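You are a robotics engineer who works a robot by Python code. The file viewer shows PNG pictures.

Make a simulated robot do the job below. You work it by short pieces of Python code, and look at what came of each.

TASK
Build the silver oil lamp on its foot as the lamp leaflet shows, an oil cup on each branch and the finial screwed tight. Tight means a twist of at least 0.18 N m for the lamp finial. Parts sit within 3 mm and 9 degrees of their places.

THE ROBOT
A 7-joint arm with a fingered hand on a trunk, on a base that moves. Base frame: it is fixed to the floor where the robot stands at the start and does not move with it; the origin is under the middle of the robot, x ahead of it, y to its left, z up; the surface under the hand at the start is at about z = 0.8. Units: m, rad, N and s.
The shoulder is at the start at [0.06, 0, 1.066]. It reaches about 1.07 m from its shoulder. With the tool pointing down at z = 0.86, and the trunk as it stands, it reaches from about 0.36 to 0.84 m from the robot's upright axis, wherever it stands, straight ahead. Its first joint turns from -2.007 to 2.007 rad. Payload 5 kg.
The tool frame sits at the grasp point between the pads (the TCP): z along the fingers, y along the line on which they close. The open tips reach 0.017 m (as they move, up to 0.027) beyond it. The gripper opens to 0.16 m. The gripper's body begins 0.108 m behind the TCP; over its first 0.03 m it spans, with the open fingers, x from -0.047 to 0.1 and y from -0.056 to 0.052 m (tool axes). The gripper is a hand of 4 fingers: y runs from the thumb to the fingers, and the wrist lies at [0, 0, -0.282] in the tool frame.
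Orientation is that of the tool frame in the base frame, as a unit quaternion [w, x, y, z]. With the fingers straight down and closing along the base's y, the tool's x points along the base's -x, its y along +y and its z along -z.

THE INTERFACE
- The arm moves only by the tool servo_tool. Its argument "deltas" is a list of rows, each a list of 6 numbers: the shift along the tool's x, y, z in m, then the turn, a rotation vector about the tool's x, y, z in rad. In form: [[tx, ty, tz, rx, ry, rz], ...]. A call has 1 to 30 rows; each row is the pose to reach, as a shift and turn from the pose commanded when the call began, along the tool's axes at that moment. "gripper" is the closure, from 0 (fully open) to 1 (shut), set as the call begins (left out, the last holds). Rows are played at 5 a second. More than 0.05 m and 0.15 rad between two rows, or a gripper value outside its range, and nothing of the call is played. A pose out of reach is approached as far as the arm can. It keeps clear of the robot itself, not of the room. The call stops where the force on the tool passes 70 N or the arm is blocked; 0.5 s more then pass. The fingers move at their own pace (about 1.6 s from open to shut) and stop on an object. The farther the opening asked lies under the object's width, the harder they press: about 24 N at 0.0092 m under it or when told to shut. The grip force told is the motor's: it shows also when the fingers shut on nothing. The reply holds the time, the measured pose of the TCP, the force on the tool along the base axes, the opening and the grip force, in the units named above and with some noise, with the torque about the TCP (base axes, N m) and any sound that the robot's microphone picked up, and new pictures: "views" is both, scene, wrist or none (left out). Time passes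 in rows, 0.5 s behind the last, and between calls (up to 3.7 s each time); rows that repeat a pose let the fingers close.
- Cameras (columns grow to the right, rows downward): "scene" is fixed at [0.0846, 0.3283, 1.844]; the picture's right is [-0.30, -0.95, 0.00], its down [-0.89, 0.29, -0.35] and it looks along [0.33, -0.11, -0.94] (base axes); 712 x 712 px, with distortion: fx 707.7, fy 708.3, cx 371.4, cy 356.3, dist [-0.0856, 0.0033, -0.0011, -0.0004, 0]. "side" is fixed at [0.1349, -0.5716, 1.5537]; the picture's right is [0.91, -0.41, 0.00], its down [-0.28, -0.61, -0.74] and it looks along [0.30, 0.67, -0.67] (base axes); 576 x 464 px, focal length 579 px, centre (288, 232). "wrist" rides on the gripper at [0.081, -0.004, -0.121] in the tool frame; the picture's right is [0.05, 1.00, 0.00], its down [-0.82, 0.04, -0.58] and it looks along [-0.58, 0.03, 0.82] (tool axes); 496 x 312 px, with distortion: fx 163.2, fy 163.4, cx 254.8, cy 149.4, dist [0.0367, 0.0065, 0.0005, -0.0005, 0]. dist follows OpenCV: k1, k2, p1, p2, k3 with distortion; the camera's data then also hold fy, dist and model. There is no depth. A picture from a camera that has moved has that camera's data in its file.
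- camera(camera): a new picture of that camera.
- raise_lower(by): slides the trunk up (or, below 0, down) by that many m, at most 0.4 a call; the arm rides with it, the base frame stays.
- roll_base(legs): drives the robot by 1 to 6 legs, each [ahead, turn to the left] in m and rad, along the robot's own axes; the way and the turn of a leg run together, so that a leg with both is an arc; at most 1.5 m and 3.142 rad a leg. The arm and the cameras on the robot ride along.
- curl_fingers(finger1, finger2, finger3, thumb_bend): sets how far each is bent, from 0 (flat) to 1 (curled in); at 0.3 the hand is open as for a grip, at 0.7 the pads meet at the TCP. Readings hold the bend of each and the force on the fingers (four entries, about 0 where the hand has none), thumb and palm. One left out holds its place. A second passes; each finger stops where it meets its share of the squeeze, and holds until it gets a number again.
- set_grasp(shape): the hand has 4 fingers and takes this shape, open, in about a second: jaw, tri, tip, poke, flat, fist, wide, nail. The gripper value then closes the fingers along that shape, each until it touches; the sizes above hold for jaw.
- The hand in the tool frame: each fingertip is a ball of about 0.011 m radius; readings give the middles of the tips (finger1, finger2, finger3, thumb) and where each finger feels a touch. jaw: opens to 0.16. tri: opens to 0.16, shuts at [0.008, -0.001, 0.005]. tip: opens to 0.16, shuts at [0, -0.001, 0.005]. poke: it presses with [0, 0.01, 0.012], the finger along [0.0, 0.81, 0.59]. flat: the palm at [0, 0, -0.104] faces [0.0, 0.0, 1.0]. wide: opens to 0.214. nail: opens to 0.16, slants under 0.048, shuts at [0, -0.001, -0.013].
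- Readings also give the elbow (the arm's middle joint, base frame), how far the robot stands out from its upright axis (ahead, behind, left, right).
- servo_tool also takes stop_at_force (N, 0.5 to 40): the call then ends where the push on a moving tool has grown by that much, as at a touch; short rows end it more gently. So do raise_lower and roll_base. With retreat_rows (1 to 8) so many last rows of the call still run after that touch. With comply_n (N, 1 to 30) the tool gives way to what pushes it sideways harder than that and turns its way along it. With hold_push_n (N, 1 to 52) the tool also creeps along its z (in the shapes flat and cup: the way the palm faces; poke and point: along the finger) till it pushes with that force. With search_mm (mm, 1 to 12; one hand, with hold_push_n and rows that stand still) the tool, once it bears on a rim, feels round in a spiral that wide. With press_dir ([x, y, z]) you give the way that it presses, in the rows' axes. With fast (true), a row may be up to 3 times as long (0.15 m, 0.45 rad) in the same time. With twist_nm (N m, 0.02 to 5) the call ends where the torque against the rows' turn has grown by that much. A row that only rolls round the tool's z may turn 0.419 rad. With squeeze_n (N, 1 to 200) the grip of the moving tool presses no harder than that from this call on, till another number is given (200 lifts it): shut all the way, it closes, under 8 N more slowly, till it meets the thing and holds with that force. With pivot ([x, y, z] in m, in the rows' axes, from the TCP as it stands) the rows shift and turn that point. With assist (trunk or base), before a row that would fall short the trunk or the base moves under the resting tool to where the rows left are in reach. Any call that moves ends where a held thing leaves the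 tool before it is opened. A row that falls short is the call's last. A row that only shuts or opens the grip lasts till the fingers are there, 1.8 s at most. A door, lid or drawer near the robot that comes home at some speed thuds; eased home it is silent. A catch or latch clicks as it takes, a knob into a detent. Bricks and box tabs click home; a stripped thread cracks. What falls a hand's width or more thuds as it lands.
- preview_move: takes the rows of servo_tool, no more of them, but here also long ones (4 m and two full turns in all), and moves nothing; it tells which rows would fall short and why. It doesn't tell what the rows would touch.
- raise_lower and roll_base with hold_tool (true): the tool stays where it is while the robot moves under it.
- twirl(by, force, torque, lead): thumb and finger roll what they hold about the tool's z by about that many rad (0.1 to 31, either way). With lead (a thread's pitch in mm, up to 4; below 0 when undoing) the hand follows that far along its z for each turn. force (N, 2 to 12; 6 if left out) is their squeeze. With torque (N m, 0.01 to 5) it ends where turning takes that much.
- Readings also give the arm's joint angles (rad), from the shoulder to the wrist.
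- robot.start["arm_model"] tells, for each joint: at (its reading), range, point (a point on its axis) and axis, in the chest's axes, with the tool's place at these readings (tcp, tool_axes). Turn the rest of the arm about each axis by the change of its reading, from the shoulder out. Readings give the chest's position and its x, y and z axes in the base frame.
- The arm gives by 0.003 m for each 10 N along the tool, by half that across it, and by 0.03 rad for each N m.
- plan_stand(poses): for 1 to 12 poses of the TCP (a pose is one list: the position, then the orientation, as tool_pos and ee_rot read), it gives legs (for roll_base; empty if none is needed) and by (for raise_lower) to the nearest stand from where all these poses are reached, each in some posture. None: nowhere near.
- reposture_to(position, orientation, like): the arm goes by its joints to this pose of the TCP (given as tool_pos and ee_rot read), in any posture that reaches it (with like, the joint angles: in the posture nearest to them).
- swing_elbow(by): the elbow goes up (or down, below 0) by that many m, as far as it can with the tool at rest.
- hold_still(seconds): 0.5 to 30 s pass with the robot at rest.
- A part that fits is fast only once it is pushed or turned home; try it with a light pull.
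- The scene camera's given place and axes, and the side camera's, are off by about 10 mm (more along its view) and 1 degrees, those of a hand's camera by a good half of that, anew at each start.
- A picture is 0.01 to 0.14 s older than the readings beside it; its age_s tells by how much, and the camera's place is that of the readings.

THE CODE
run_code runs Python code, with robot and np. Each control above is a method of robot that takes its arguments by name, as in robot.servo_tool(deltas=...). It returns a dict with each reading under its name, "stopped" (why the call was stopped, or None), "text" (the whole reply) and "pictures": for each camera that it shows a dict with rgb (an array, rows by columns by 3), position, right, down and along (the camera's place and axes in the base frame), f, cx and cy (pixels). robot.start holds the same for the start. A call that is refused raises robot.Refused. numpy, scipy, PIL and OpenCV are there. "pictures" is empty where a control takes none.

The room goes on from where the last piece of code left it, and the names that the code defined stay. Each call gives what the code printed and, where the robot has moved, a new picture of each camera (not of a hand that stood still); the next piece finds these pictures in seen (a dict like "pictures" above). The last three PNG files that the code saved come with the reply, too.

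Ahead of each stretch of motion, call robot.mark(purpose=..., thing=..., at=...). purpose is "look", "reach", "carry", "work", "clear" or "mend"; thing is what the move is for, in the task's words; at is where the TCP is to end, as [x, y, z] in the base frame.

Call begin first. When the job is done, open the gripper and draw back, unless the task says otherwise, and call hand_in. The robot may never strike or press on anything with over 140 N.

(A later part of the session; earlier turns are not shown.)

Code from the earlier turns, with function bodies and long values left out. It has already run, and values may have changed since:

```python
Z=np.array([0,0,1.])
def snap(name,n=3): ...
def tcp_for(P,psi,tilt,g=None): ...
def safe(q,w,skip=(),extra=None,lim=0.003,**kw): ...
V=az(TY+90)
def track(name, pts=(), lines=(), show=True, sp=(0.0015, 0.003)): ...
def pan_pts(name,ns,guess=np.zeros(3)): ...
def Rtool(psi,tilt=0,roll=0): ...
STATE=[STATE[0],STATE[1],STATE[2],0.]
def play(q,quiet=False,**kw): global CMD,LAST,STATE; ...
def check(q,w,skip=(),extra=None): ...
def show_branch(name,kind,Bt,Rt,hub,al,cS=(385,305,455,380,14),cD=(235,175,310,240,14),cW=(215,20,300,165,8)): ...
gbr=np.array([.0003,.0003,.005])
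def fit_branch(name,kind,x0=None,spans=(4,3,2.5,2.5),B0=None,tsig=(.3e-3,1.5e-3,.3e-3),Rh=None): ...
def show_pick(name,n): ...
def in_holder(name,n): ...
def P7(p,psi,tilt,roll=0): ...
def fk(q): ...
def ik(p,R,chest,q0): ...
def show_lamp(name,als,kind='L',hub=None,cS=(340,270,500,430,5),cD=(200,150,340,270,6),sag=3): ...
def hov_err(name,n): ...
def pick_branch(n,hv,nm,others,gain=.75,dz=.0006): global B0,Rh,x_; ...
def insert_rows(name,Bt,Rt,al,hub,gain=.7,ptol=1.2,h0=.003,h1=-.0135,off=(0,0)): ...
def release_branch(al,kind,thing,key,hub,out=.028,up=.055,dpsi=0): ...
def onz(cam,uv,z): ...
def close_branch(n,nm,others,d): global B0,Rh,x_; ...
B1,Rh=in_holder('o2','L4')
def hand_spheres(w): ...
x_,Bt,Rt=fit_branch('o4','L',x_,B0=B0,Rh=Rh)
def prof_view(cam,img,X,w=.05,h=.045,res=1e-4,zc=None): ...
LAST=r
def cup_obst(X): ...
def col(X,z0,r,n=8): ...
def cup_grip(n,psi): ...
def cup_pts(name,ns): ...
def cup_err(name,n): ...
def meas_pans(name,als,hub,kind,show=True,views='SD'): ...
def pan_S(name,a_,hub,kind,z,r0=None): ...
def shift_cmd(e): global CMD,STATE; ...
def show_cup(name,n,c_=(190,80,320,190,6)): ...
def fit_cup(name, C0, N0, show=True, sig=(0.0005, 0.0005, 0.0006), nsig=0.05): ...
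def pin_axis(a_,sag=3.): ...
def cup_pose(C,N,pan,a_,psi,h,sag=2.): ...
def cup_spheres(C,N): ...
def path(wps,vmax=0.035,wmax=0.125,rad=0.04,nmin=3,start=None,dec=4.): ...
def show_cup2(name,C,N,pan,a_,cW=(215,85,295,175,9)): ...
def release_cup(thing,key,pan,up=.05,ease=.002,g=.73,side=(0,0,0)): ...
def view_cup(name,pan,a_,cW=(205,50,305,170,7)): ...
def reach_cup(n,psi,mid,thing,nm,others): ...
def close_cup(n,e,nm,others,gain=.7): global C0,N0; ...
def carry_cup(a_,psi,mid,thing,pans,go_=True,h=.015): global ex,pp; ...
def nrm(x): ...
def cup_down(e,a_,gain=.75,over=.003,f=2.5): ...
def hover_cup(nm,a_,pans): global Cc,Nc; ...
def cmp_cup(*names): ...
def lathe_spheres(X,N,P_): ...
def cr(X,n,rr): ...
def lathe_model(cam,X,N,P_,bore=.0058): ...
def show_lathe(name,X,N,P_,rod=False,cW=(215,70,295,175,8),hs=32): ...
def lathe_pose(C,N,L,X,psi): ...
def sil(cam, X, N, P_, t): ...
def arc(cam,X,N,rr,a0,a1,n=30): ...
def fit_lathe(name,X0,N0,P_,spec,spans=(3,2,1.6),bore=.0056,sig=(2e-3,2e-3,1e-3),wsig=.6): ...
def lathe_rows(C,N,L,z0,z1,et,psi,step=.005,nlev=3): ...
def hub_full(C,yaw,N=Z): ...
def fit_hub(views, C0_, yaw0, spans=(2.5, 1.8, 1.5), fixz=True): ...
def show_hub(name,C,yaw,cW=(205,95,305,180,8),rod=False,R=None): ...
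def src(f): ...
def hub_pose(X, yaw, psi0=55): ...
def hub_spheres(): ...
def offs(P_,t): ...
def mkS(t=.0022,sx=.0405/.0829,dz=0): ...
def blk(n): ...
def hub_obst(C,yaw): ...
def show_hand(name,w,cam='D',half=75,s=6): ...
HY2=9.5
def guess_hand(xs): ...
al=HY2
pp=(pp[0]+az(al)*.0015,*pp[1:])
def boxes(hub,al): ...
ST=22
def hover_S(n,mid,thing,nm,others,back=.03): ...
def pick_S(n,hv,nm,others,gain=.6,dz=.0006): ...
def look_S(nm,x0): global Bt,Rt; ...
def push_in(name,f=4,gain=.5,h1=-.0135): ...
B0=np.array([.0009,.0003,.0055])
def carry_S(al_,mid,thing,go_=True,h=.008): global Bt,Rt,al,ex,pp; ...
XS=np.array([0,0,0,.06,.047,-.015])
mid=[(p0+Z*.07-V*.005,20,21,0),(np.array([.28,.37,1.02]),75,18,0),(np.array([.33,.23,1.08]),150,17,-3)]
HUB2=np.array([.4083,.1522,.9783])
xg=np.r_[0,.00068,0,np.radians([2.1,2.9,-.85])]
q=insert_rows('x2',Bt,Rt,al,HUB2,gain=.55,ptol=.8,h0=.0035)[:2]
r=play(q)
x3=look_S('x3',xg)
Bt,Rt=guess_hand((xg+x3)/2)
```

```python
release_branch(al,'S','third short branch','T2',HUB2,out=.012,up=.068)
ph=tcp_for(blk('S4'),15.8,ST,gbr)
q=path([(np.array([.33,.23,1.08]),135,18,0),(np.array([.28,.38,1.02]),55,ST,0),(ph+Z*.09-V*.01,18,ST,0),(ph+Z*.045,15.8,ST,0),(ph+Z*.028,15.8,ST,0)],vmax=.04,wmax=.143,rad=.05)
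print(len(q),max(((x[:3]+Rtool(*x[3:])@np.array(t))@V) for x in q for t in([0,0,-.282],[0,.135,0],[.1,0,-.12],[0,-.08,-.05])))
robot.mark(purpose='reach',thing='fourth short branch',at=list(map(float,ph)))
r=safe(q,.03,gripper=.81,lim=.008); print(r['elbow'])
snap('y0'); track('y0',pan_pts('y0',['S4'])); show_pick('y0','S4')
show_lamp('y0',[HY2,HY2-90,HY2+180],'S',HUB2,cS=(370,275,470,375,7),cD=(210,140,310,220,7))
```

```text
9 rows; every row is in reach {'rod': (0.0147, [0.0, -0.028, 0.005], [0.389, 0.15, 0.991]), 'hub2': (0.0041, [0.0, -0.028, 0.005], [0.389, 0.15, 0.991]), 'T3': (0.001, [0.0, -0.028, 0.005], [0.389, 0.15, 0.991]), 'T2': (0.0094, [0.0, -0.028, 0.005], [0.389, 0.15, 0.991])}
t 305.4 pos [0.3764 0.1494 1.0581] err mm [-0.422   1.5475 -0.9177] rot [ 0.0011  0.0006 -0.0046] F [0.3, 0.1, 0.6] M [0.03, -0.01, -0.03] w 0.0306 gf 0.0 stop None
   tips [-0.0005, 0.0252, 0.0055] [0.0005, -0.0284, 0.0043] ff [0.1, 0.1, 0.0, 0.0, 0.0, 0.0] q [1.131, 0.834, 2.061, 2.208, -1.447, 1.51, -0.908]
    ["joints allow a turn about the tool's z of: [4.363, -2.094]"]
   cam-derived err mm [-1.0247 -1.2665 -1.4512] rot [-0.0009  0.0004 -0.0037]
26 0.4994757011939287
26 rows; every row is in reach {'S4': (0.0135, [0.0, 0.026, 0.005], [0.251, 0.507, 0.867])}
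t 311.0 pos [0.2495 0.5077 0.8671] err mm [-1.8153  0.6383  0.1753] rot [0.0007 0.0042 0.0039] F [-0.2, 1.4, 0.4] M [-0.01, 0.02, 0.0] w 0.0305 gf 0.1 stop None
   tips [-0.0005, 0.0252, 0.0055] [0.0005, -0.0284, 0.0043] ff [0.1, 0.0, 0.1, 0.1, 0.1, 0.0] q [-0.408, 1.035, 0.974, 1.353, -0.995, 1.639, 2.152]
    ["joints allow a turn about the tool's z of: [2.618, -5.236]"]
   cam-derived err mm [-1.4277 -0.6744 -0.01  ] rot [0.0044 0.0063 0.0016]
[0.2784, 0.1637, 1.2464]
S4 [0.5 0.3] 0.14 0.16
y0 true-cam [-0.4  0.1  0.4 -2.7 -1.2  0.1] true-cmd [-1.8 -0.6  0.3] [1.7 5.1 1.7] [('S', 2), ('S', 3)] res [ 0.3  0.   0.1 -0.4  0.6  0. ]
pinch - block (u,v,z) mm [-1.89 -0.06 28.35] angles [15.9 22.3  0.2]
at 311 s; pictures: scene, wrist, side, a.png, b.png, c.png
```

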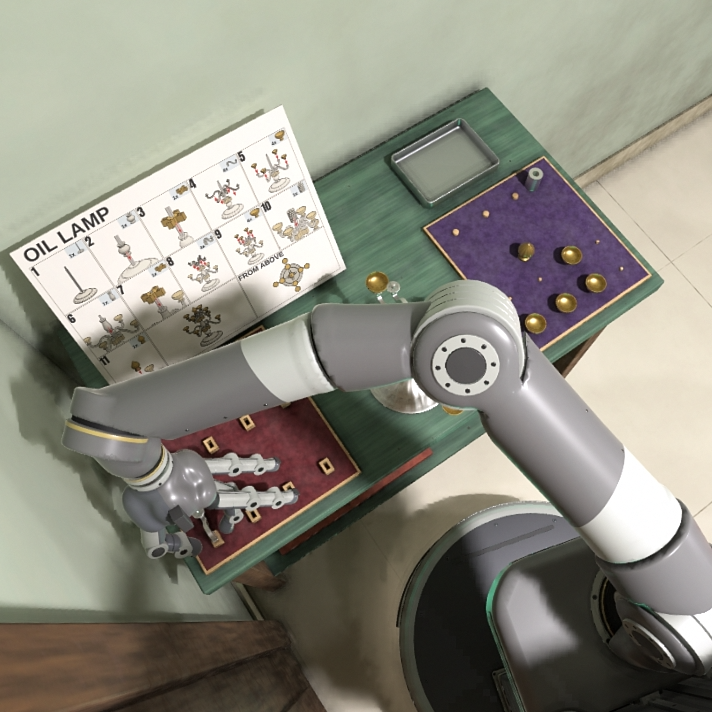

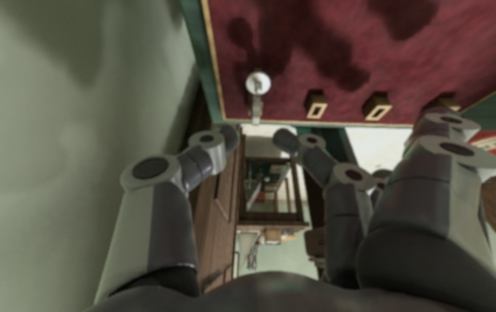

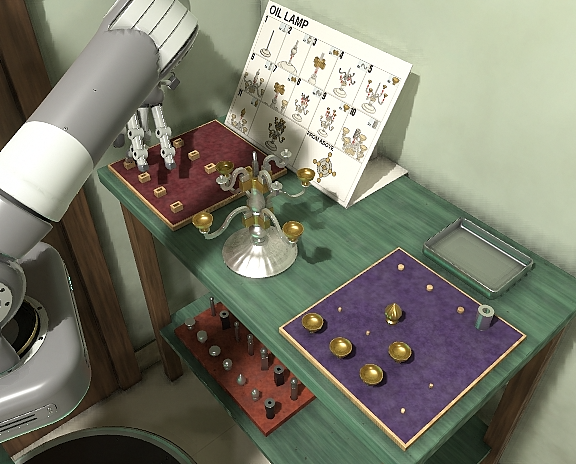

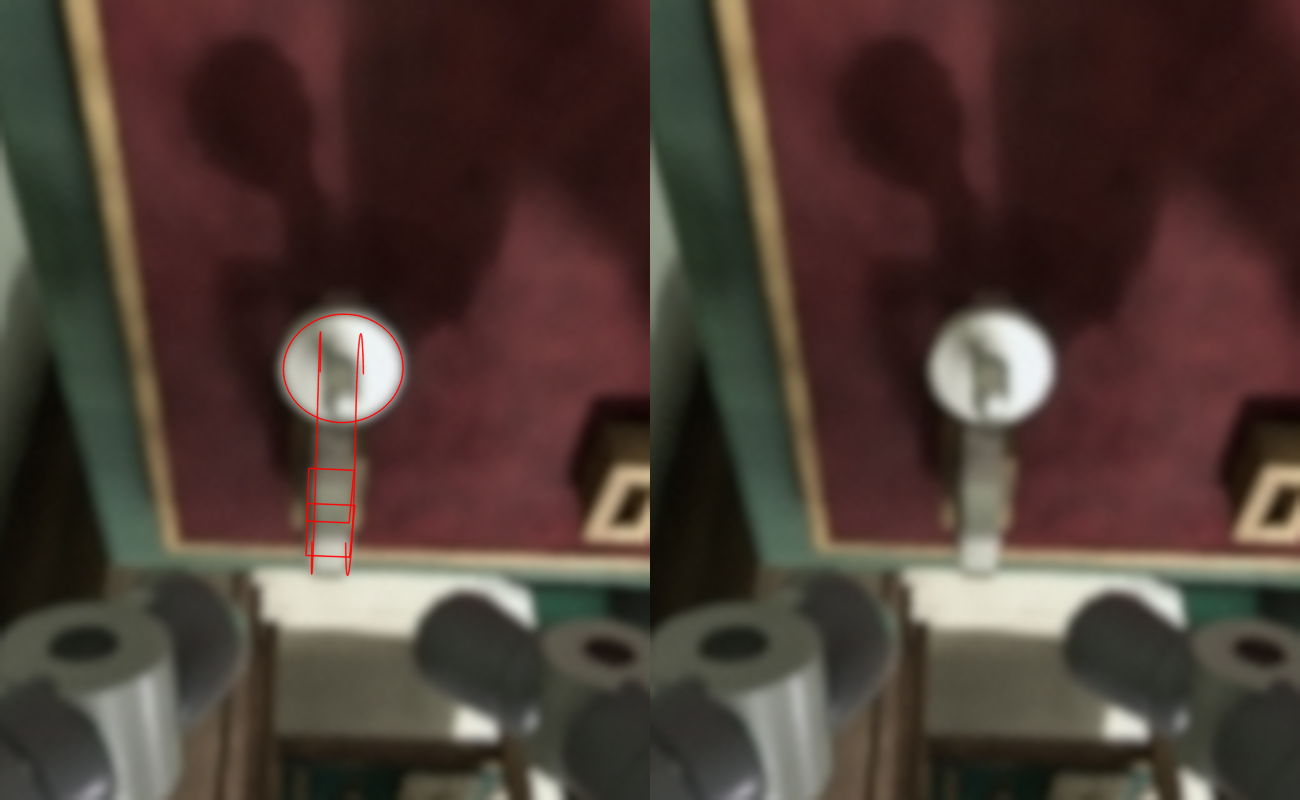

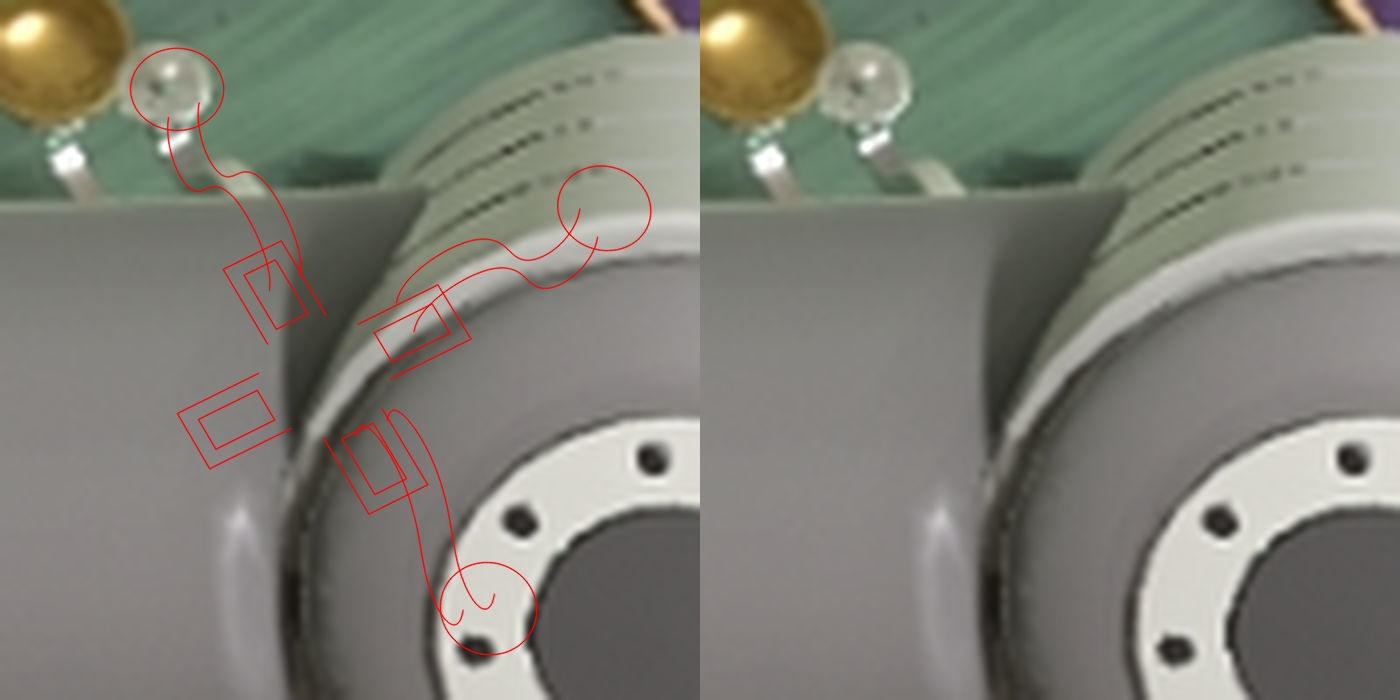

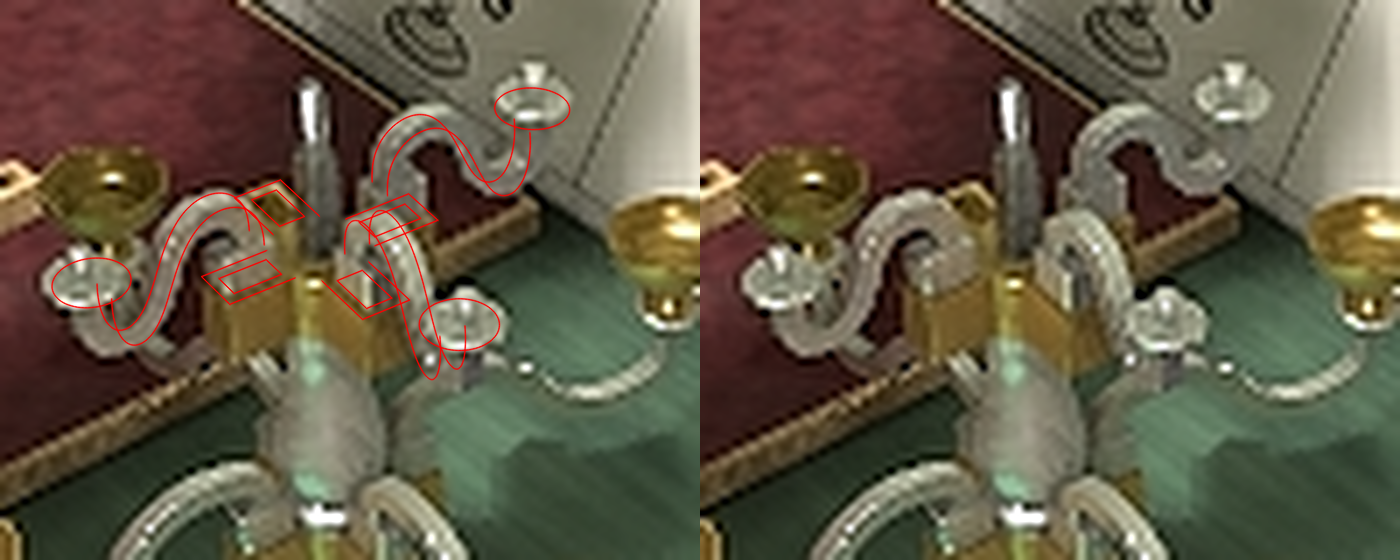

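```python
pick_S('S4','y0','y1',[]); print(B0,x_,LAST['elbow'])
p0=STATE[0].copy()
mid=[(p0+Z*.07-V*.015,18,21,0),(np.array([.30,.38,1.01]),50,18,0),(np.array([.37,.26,1.07]),85,17,-3)]
q=carry_S(HY2+90,mid,'',go_=False)
print(max(((x[:3]+Rtool(*x[3:])@np.array(t))@V) for x in q for t in([0,0,-.282],[0,.135,0],[.1,0,-.12],[0,-.08,-.05])))
print(check([np.r_[pp[0]-Z*.02,pp[1:]]],.009),check([np.r_[pp[0]-Z*.02,pp[1:]]],.024))
```

```text
6 rows; every row is in reach {}
t 312.4 pos [0.2503 0.5081 0.8386] err mm [-2.096   0.6957 -0.5763] rot [0.0007 0.0042 0.0039] F [0.7, -0.6, 0.3] M [0.0, 0.02, -0.05] w 0.0305 gf 0.0 stop None
   tips [-0.0005, 0.0252, 0.0055] [0.0005, -0.0284, 0.0043] ff [0.1, 0.0, 0.1, 0.0, 0.1, 0.1] q [-0.417, 1.07, 0.951, 1.36, -0.991, 1.587, 2.168]
    ["joints allow a turn about the tool's z of: [2.618, -5.236]"]
   cam-derived err mm [-1.7999 -1.312  -0.4698] rot [0.003  0.004  0.0022]
S4 [0.9 0.2] 0.15 0.25
y1a true-cam [ 0.2  0.3  1.1 -1.3  0.1 -0.2] true-cmd [-1.6 -1.   0.7] [1.7 4.1 2. ] [('S', 2), ('S', 3)] res [-0.1 -0.4  0.4  0.4  0.3  0.1]
at block [-0.69 -0.53  0.91]
t 315.8 pos [0.2508 0.5075 0.8379] err mm [-1.8037 -0.1818 -1.2763] rot [-0.0013  0.0039  0.0043] F [-2.7, 0.3, -0.7] M [-0.02, -0.03, -0.04] w 0.0047 gf 24.0 stop None
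   tips [-0.0006, 0.0121, 0.0059] [-0.0005, -0.0135, 0.0031] ff [0.1, 20.3, 0.0, 0.0, 20.9, 0.0] q [-0.419, 1.072, 0.949, 1.356, -0.993, 1.588, 2.166]
    ['mean force: [-1.35, 0.07, 0.07]', 'touch: [-, [0.0, 0.0039, 0.0053], -, [0.0006, -0.0046, 0.0047]]', "joints allow a turn about the tool's z of: [2.618, -5.236]"]
   cam-derived err mm [-1.7933 -1.0141 -0.3916] rot [0.0016 0.0051 0.0023]
y1b true-cam [-0.1  0.3 -0.4  0.  -0.1  0. ] true-cmd [-1.9 -0.7 -0.8] [1.6 5.  2.4] [('S', 2), ('S', 3)] res [ 0.1  0.  -0.1 -0. ]
B1 [0.0007 0.0004 0.0043] [ 0.0013 -0.0002  0.0056]
y1b shift mm [ 0.04 -0.3  -0.03] roll,pitch,yaw deg [ 1.95  0.57 -0.46] bias [0.05 0.29] cost 7.5
pinch - block (u,v,z) mm [-0.67  0.09 -0.53] angles [15.9 22.3  0.2]
[0.001  0.0003 0.0049] [ 0.     -0.0003 -0.      0.0341  0.01   -0.008 ] [0.2811, 0.1709, 1.2333]
(array([0.4043, 0.1726, 1.0108]), np.float64(100.26586647223606), np.float64(16.886287370264345), np.float64(-3.3361573699554024)) 19 every row is in reach {'rod': (0.0077, [0.0, 0.015, 0.005], [0.404, 0.173, 1.011]), 'hub2': (0.0071, [0.006, -0.001, 0.02], [0.404, 0.173, 1.011]), 'T0': (0.0069, [0.0, 0.015, 0.005], [0.404, 0.173, 1.011]), 'T2': (0.0046, [0.0, -0.018, 0.005], [0.404, 0.173, 1.011])}
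0.4997215670246456
{'rod': (0.0076, [0.0, 0.015, 0.005], [0.404, 0.173, 0.991]), 'vase': (0.0175, [0.0, -0.018, 0.005], [0.404, 0.173, 0.991]), 'hub2': (0.0037, [0.0, 0.015, 0.005], [0.404, 0.173, 0.991]), 'T0': (0.003, [0.0, 0.015, 0.005], [0.404, 0.173, 0.991]), 'T2': (0.0017, [0.0, -0.018, 0.005], [0.404, 0.173, 0.991])} {'rod': (0.0128, [0.0, 0.022, 0.005], [0.404, 0.173, 0.991]), 'hub2': (0.0044, [0.0, -0.025, 0.005], [0.404, 0.173, 0.991]), 'T0': (0.0029, [0.0, 0.022, 0.005], [0.404, 0.173, 0.991]), 'T2': (0.0018, [0.0, -0.025, 0.005], [0.404, 0.173, 0.991])}
at 316 s; pictures: scene, wrist, side, a.png
```

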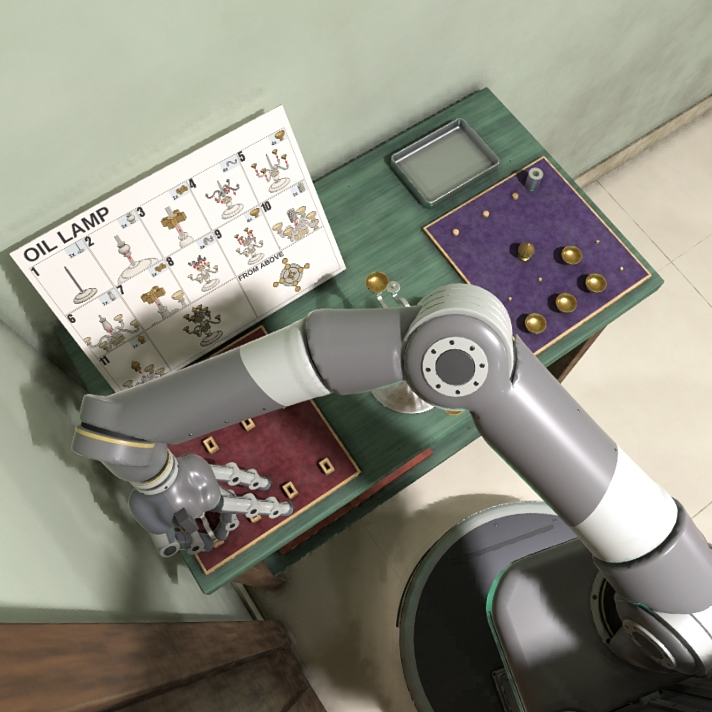

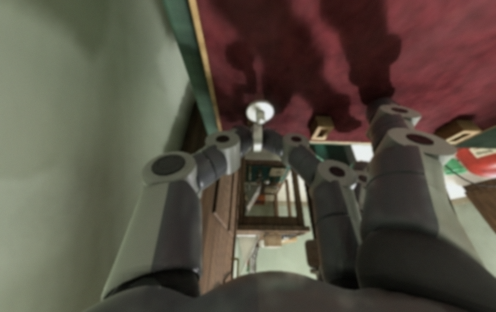

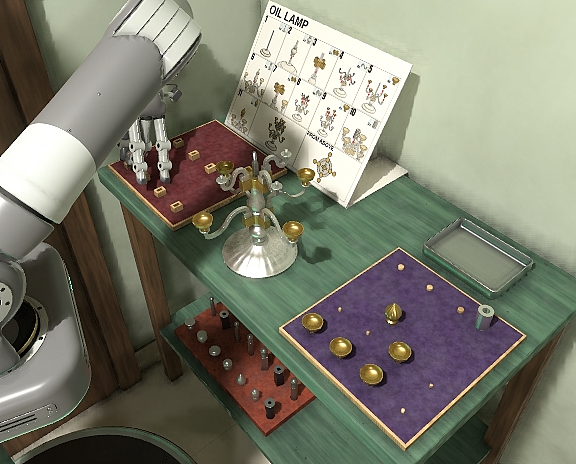

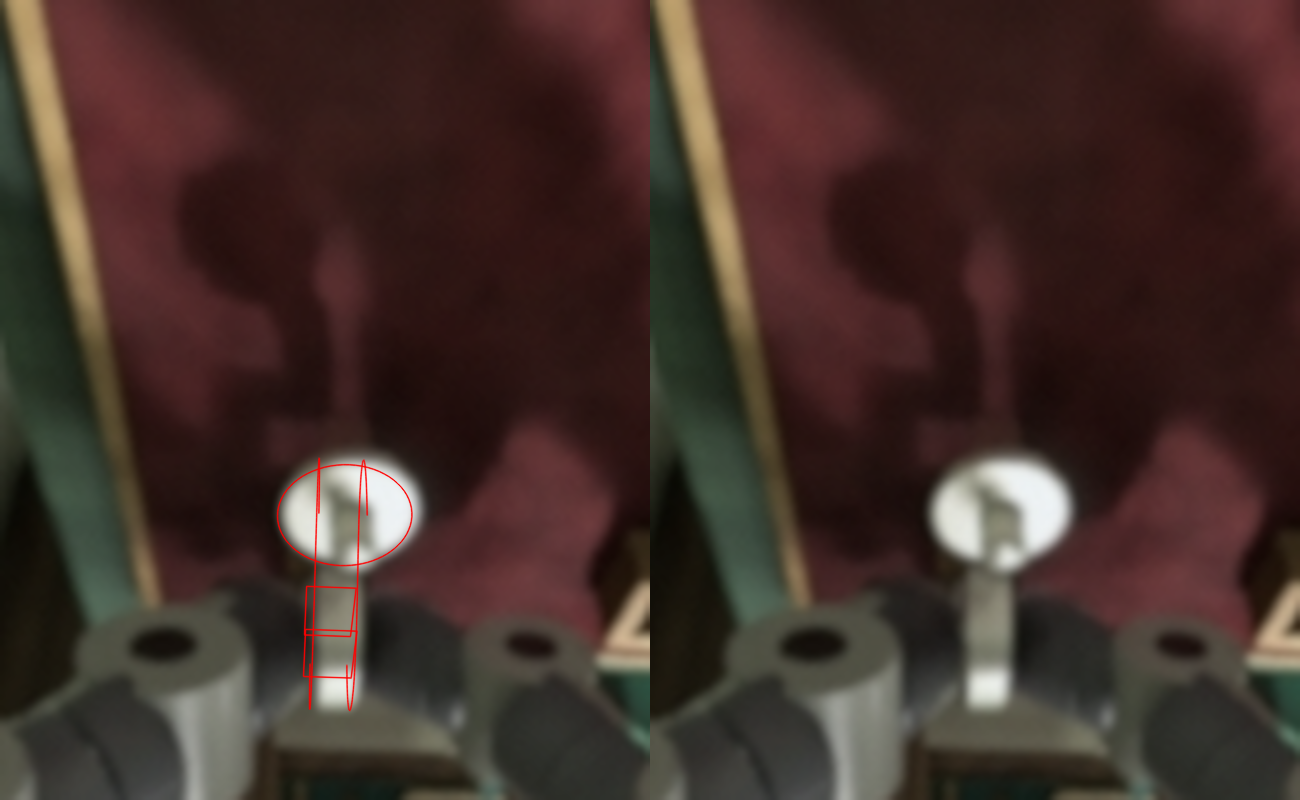

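```python
B0=np.array([.001,.0003,.0052]); HUB2=np.array([.4080,.1523,.9783])
r=carry_S(HY2+90,mid,'fourth short branch')
x2=look_S('y2',XS)
```

```text
19 rows; every row is in reach {'rod': (0.0076, [0.0, 0.015, 0.005], [0.404, 0.173, 1.011]), 'hub2': (0.0071, [0.006, -0.001, 0.02], [0.404, 0.173, 1.011]), 'T0': (0.0073, [0.0, 0.015, 0.005], [0.404, 0.173, 1.011]), 'T2': (0.0048, [0.0, -0.018, 0.005], [0.404, 0.173, 1.011])}
t 320.2 pos [0.4049 0.1738 1.0088] err mm [ 0.9454  1.0417 -2.2399] rot [-0.0044  0.0036 -0.0037] F [-0.4, 0.7, -0.8] M [-0.03, 0.01, 0.01] w 0.0047 gf 24.9 stop None
   tips [-0.0006, 0.0121, 0.0059] [-0.0005, -0.0135, 0.0031] ff [0.1, 20.9, 0.1, 0.0, 20.9, 0.1] q [0.464, 0.452, 1.267, 1.904, -1.197, 1.587, 0.429]
    ['touch: [-, [-0.0001, 0.0048, 0.0047], -, [0.0005, -0.0039, 0.0043]]', "joints allow a turn about the tool's z of: [2.618, -3.491]"]
   cam-derived err mm [-1.046   0.1022 -2.3727] rot [-0.0035  0.0048 -0.0042]
y2 true-cam [ 0.7  0.5  0.2 -0.2 -0.6  0.2] true-cmd [-0.3  0.6 -2.2] [-3.8  4.3 -4. ] [('D', 3), ('D', 4)] res [ 0.5  1.2 -0.5 -1.2]
y2 shift mm [-0.04 -1.72  0.06] roll,pitch,yaw deg [1.56 3.7  0.75] bias [0.23 0.64] cost 20.6
tenon - socket (out,left,up) mm [ 0.69 -2.05  5.98] rot deg [-1.7  1.2  1.2]
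at 320 s; pictures: scene, wrist, side, a.png, b.png, c.png
```

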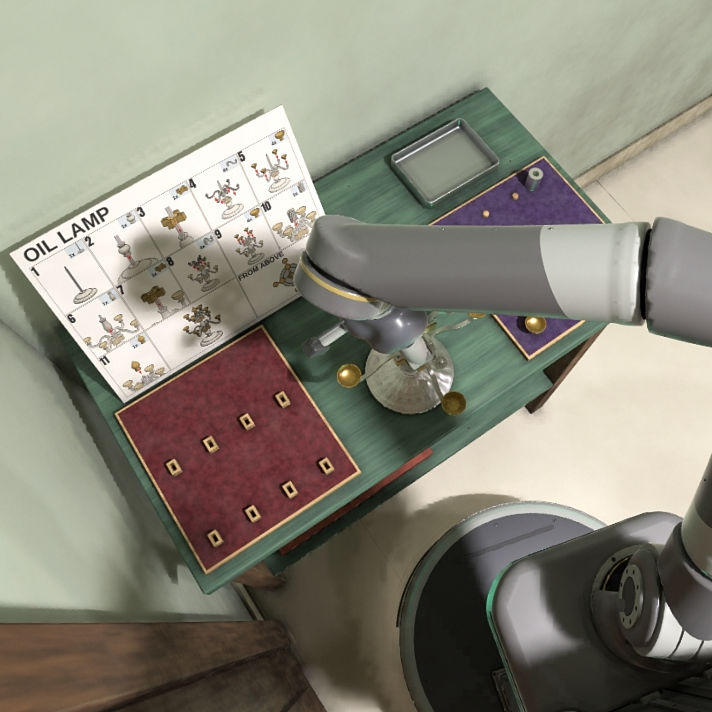

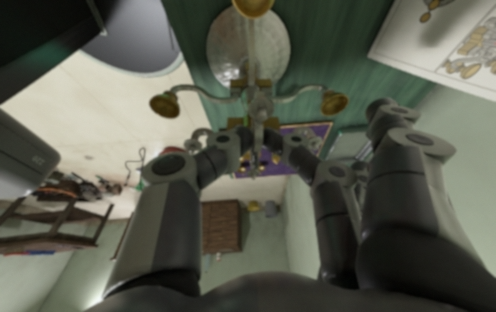

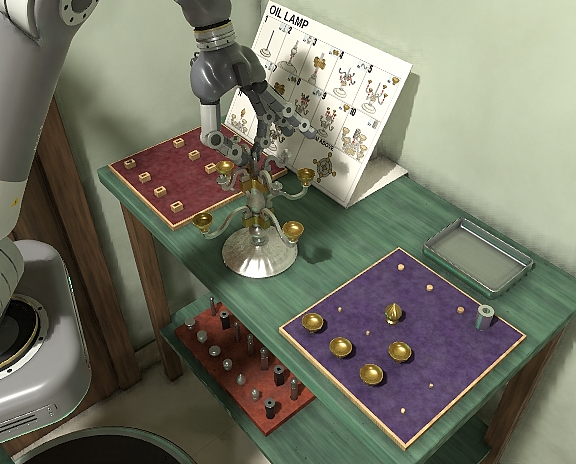

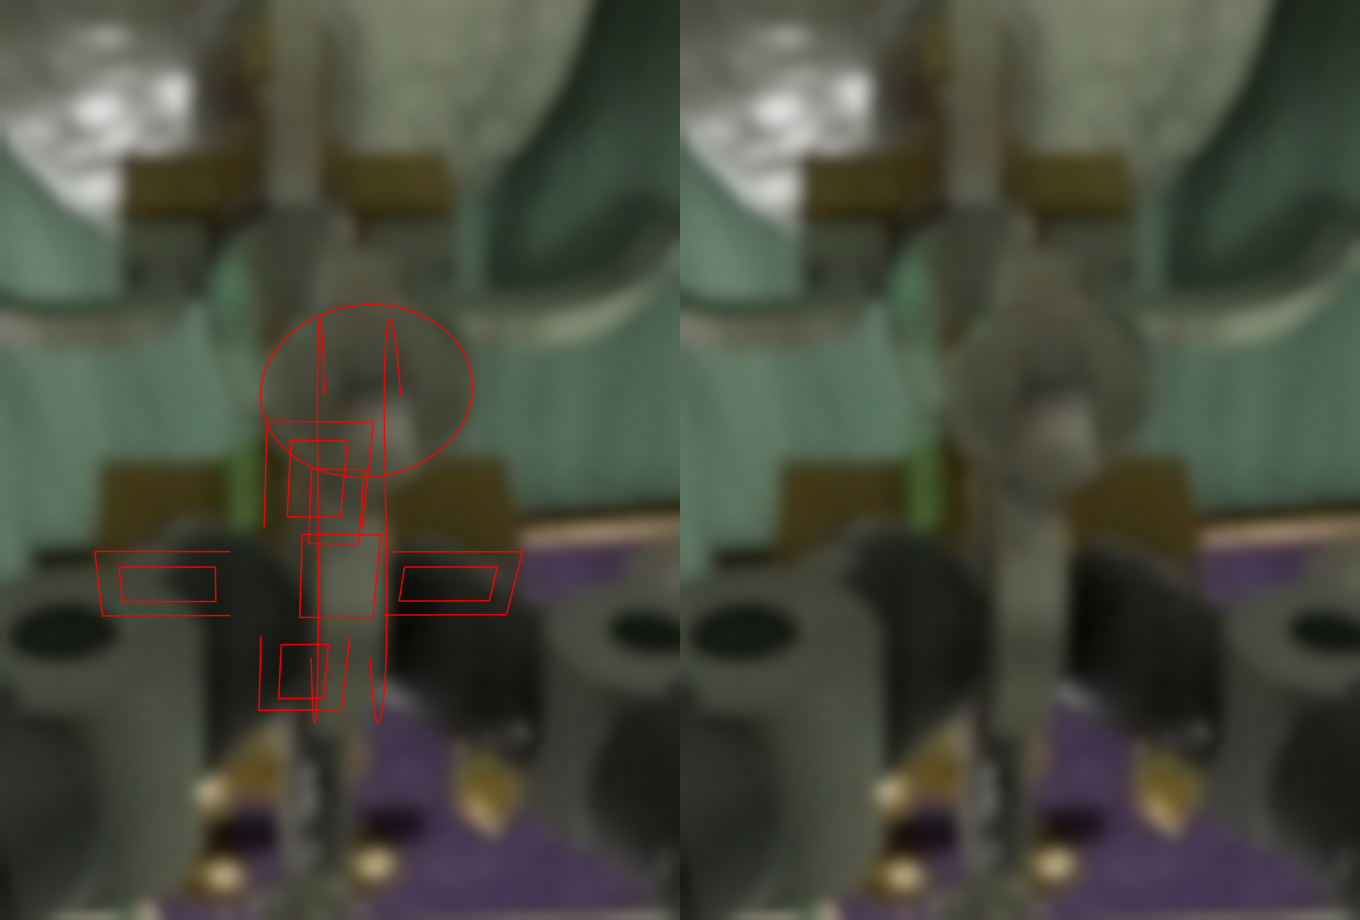

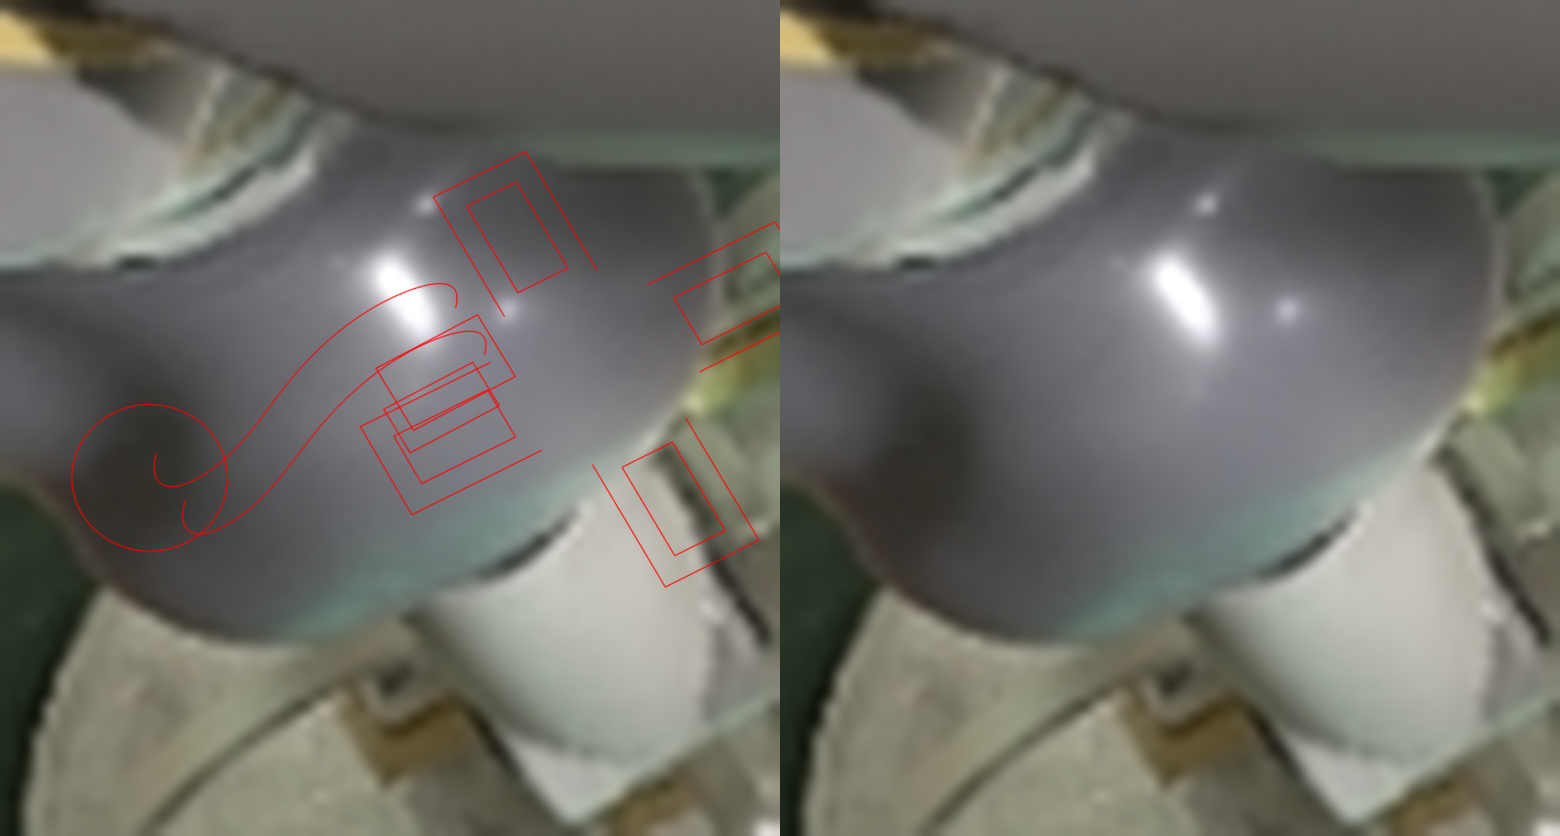

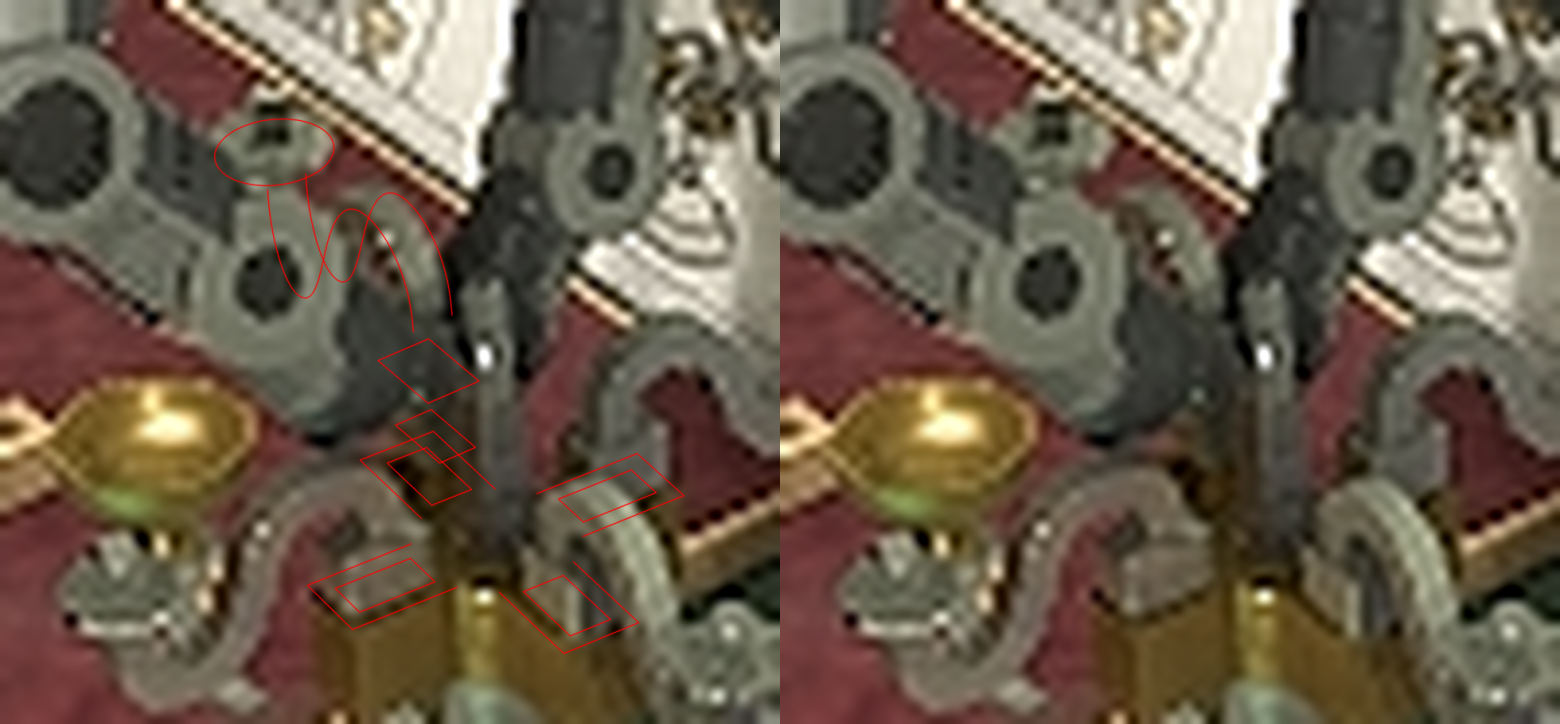

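```python
xg=np.r_[0,-.00068,0,np.radians([3.4,3.2,-.6])]; Bt,Rt=guess_hand(xg)
q=insert_rows('y2',Bt,Rt,al,HUB2,gain=.55,ptol=.8,h0=.0035)[:2]
print(np.round((q[:,:3]-STATE[0])*1e3,1),q[-1,3:])
r=play(q)
snap('y3'); track('y3'); x3,_,_=fit_branch('y3','S',xg,B0=B0+Rh@np.array([0,-.0007,0]),Rh=Rh,tsig=(.3e-3,.3e-3,.3e-3),spans=(2,2))
show_branch('y3','S',Bt,Rt,HUB2,al,**boxes(HUB2,al))
```

```text
[[-0.2 -0.4 -1.8]
 [-0.4 -0.6 -3.3]] [100.0414  17.1719  -3.2758]
t 321.2 pos [0.4033 0.1725 1.0056] err mm [-0.2084  0.3874 -2.0927] rot [ 0.0024  0.0017 -0.002 ] F [0.6, 0.0, -0.1] M [-0.01, -0.03, 0.03] w 0.0047 gf 23.6 stop None
   tips [-0.0006, 0.0121, 0.0059] [-0.0005, -0.0135, 0.0031] ff [0.1, 20.9, 0.0, 0.0, 20.9, 0.0] q [0.466, 0.454, 1.267, 1.909, -1.197, 1.578, 0.436]
    ['touch: [-, [0.0001, 0.0053, 0.0055], -, [0.0, -0.0041, 0.0044]]', "joints allow a turn about the tool's z of: [2.618, -3.491]"]
   cam-derived err mm [-1.0864 -1.1853 -1.5921] rot [ 0.0001  0.0055 -0.0001]
y3 true-cam [ 0.2  0.8  0.2 -0.2 -0.2  0.1] true-cmd [-0.9 -0.4 -1.4] [-0.   5.3 -0. ] [('D', 3), ('D', 4)] res [-0.   0.4  0.1 -0.3]
y3 shift mm [-0.05 -0.17  0.04] roll,pitch,yaw deg [ 3.55  3.19 -0.48] bias [0.17 0.38] cost 20.6
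tenon - socket (out,left,up) mm [-0.54  0.97  3.25] rot deg [0.3 0.8 0. ]
at 321 s; pictures: scene, wrist, side, a.png, b.png, c.png
```

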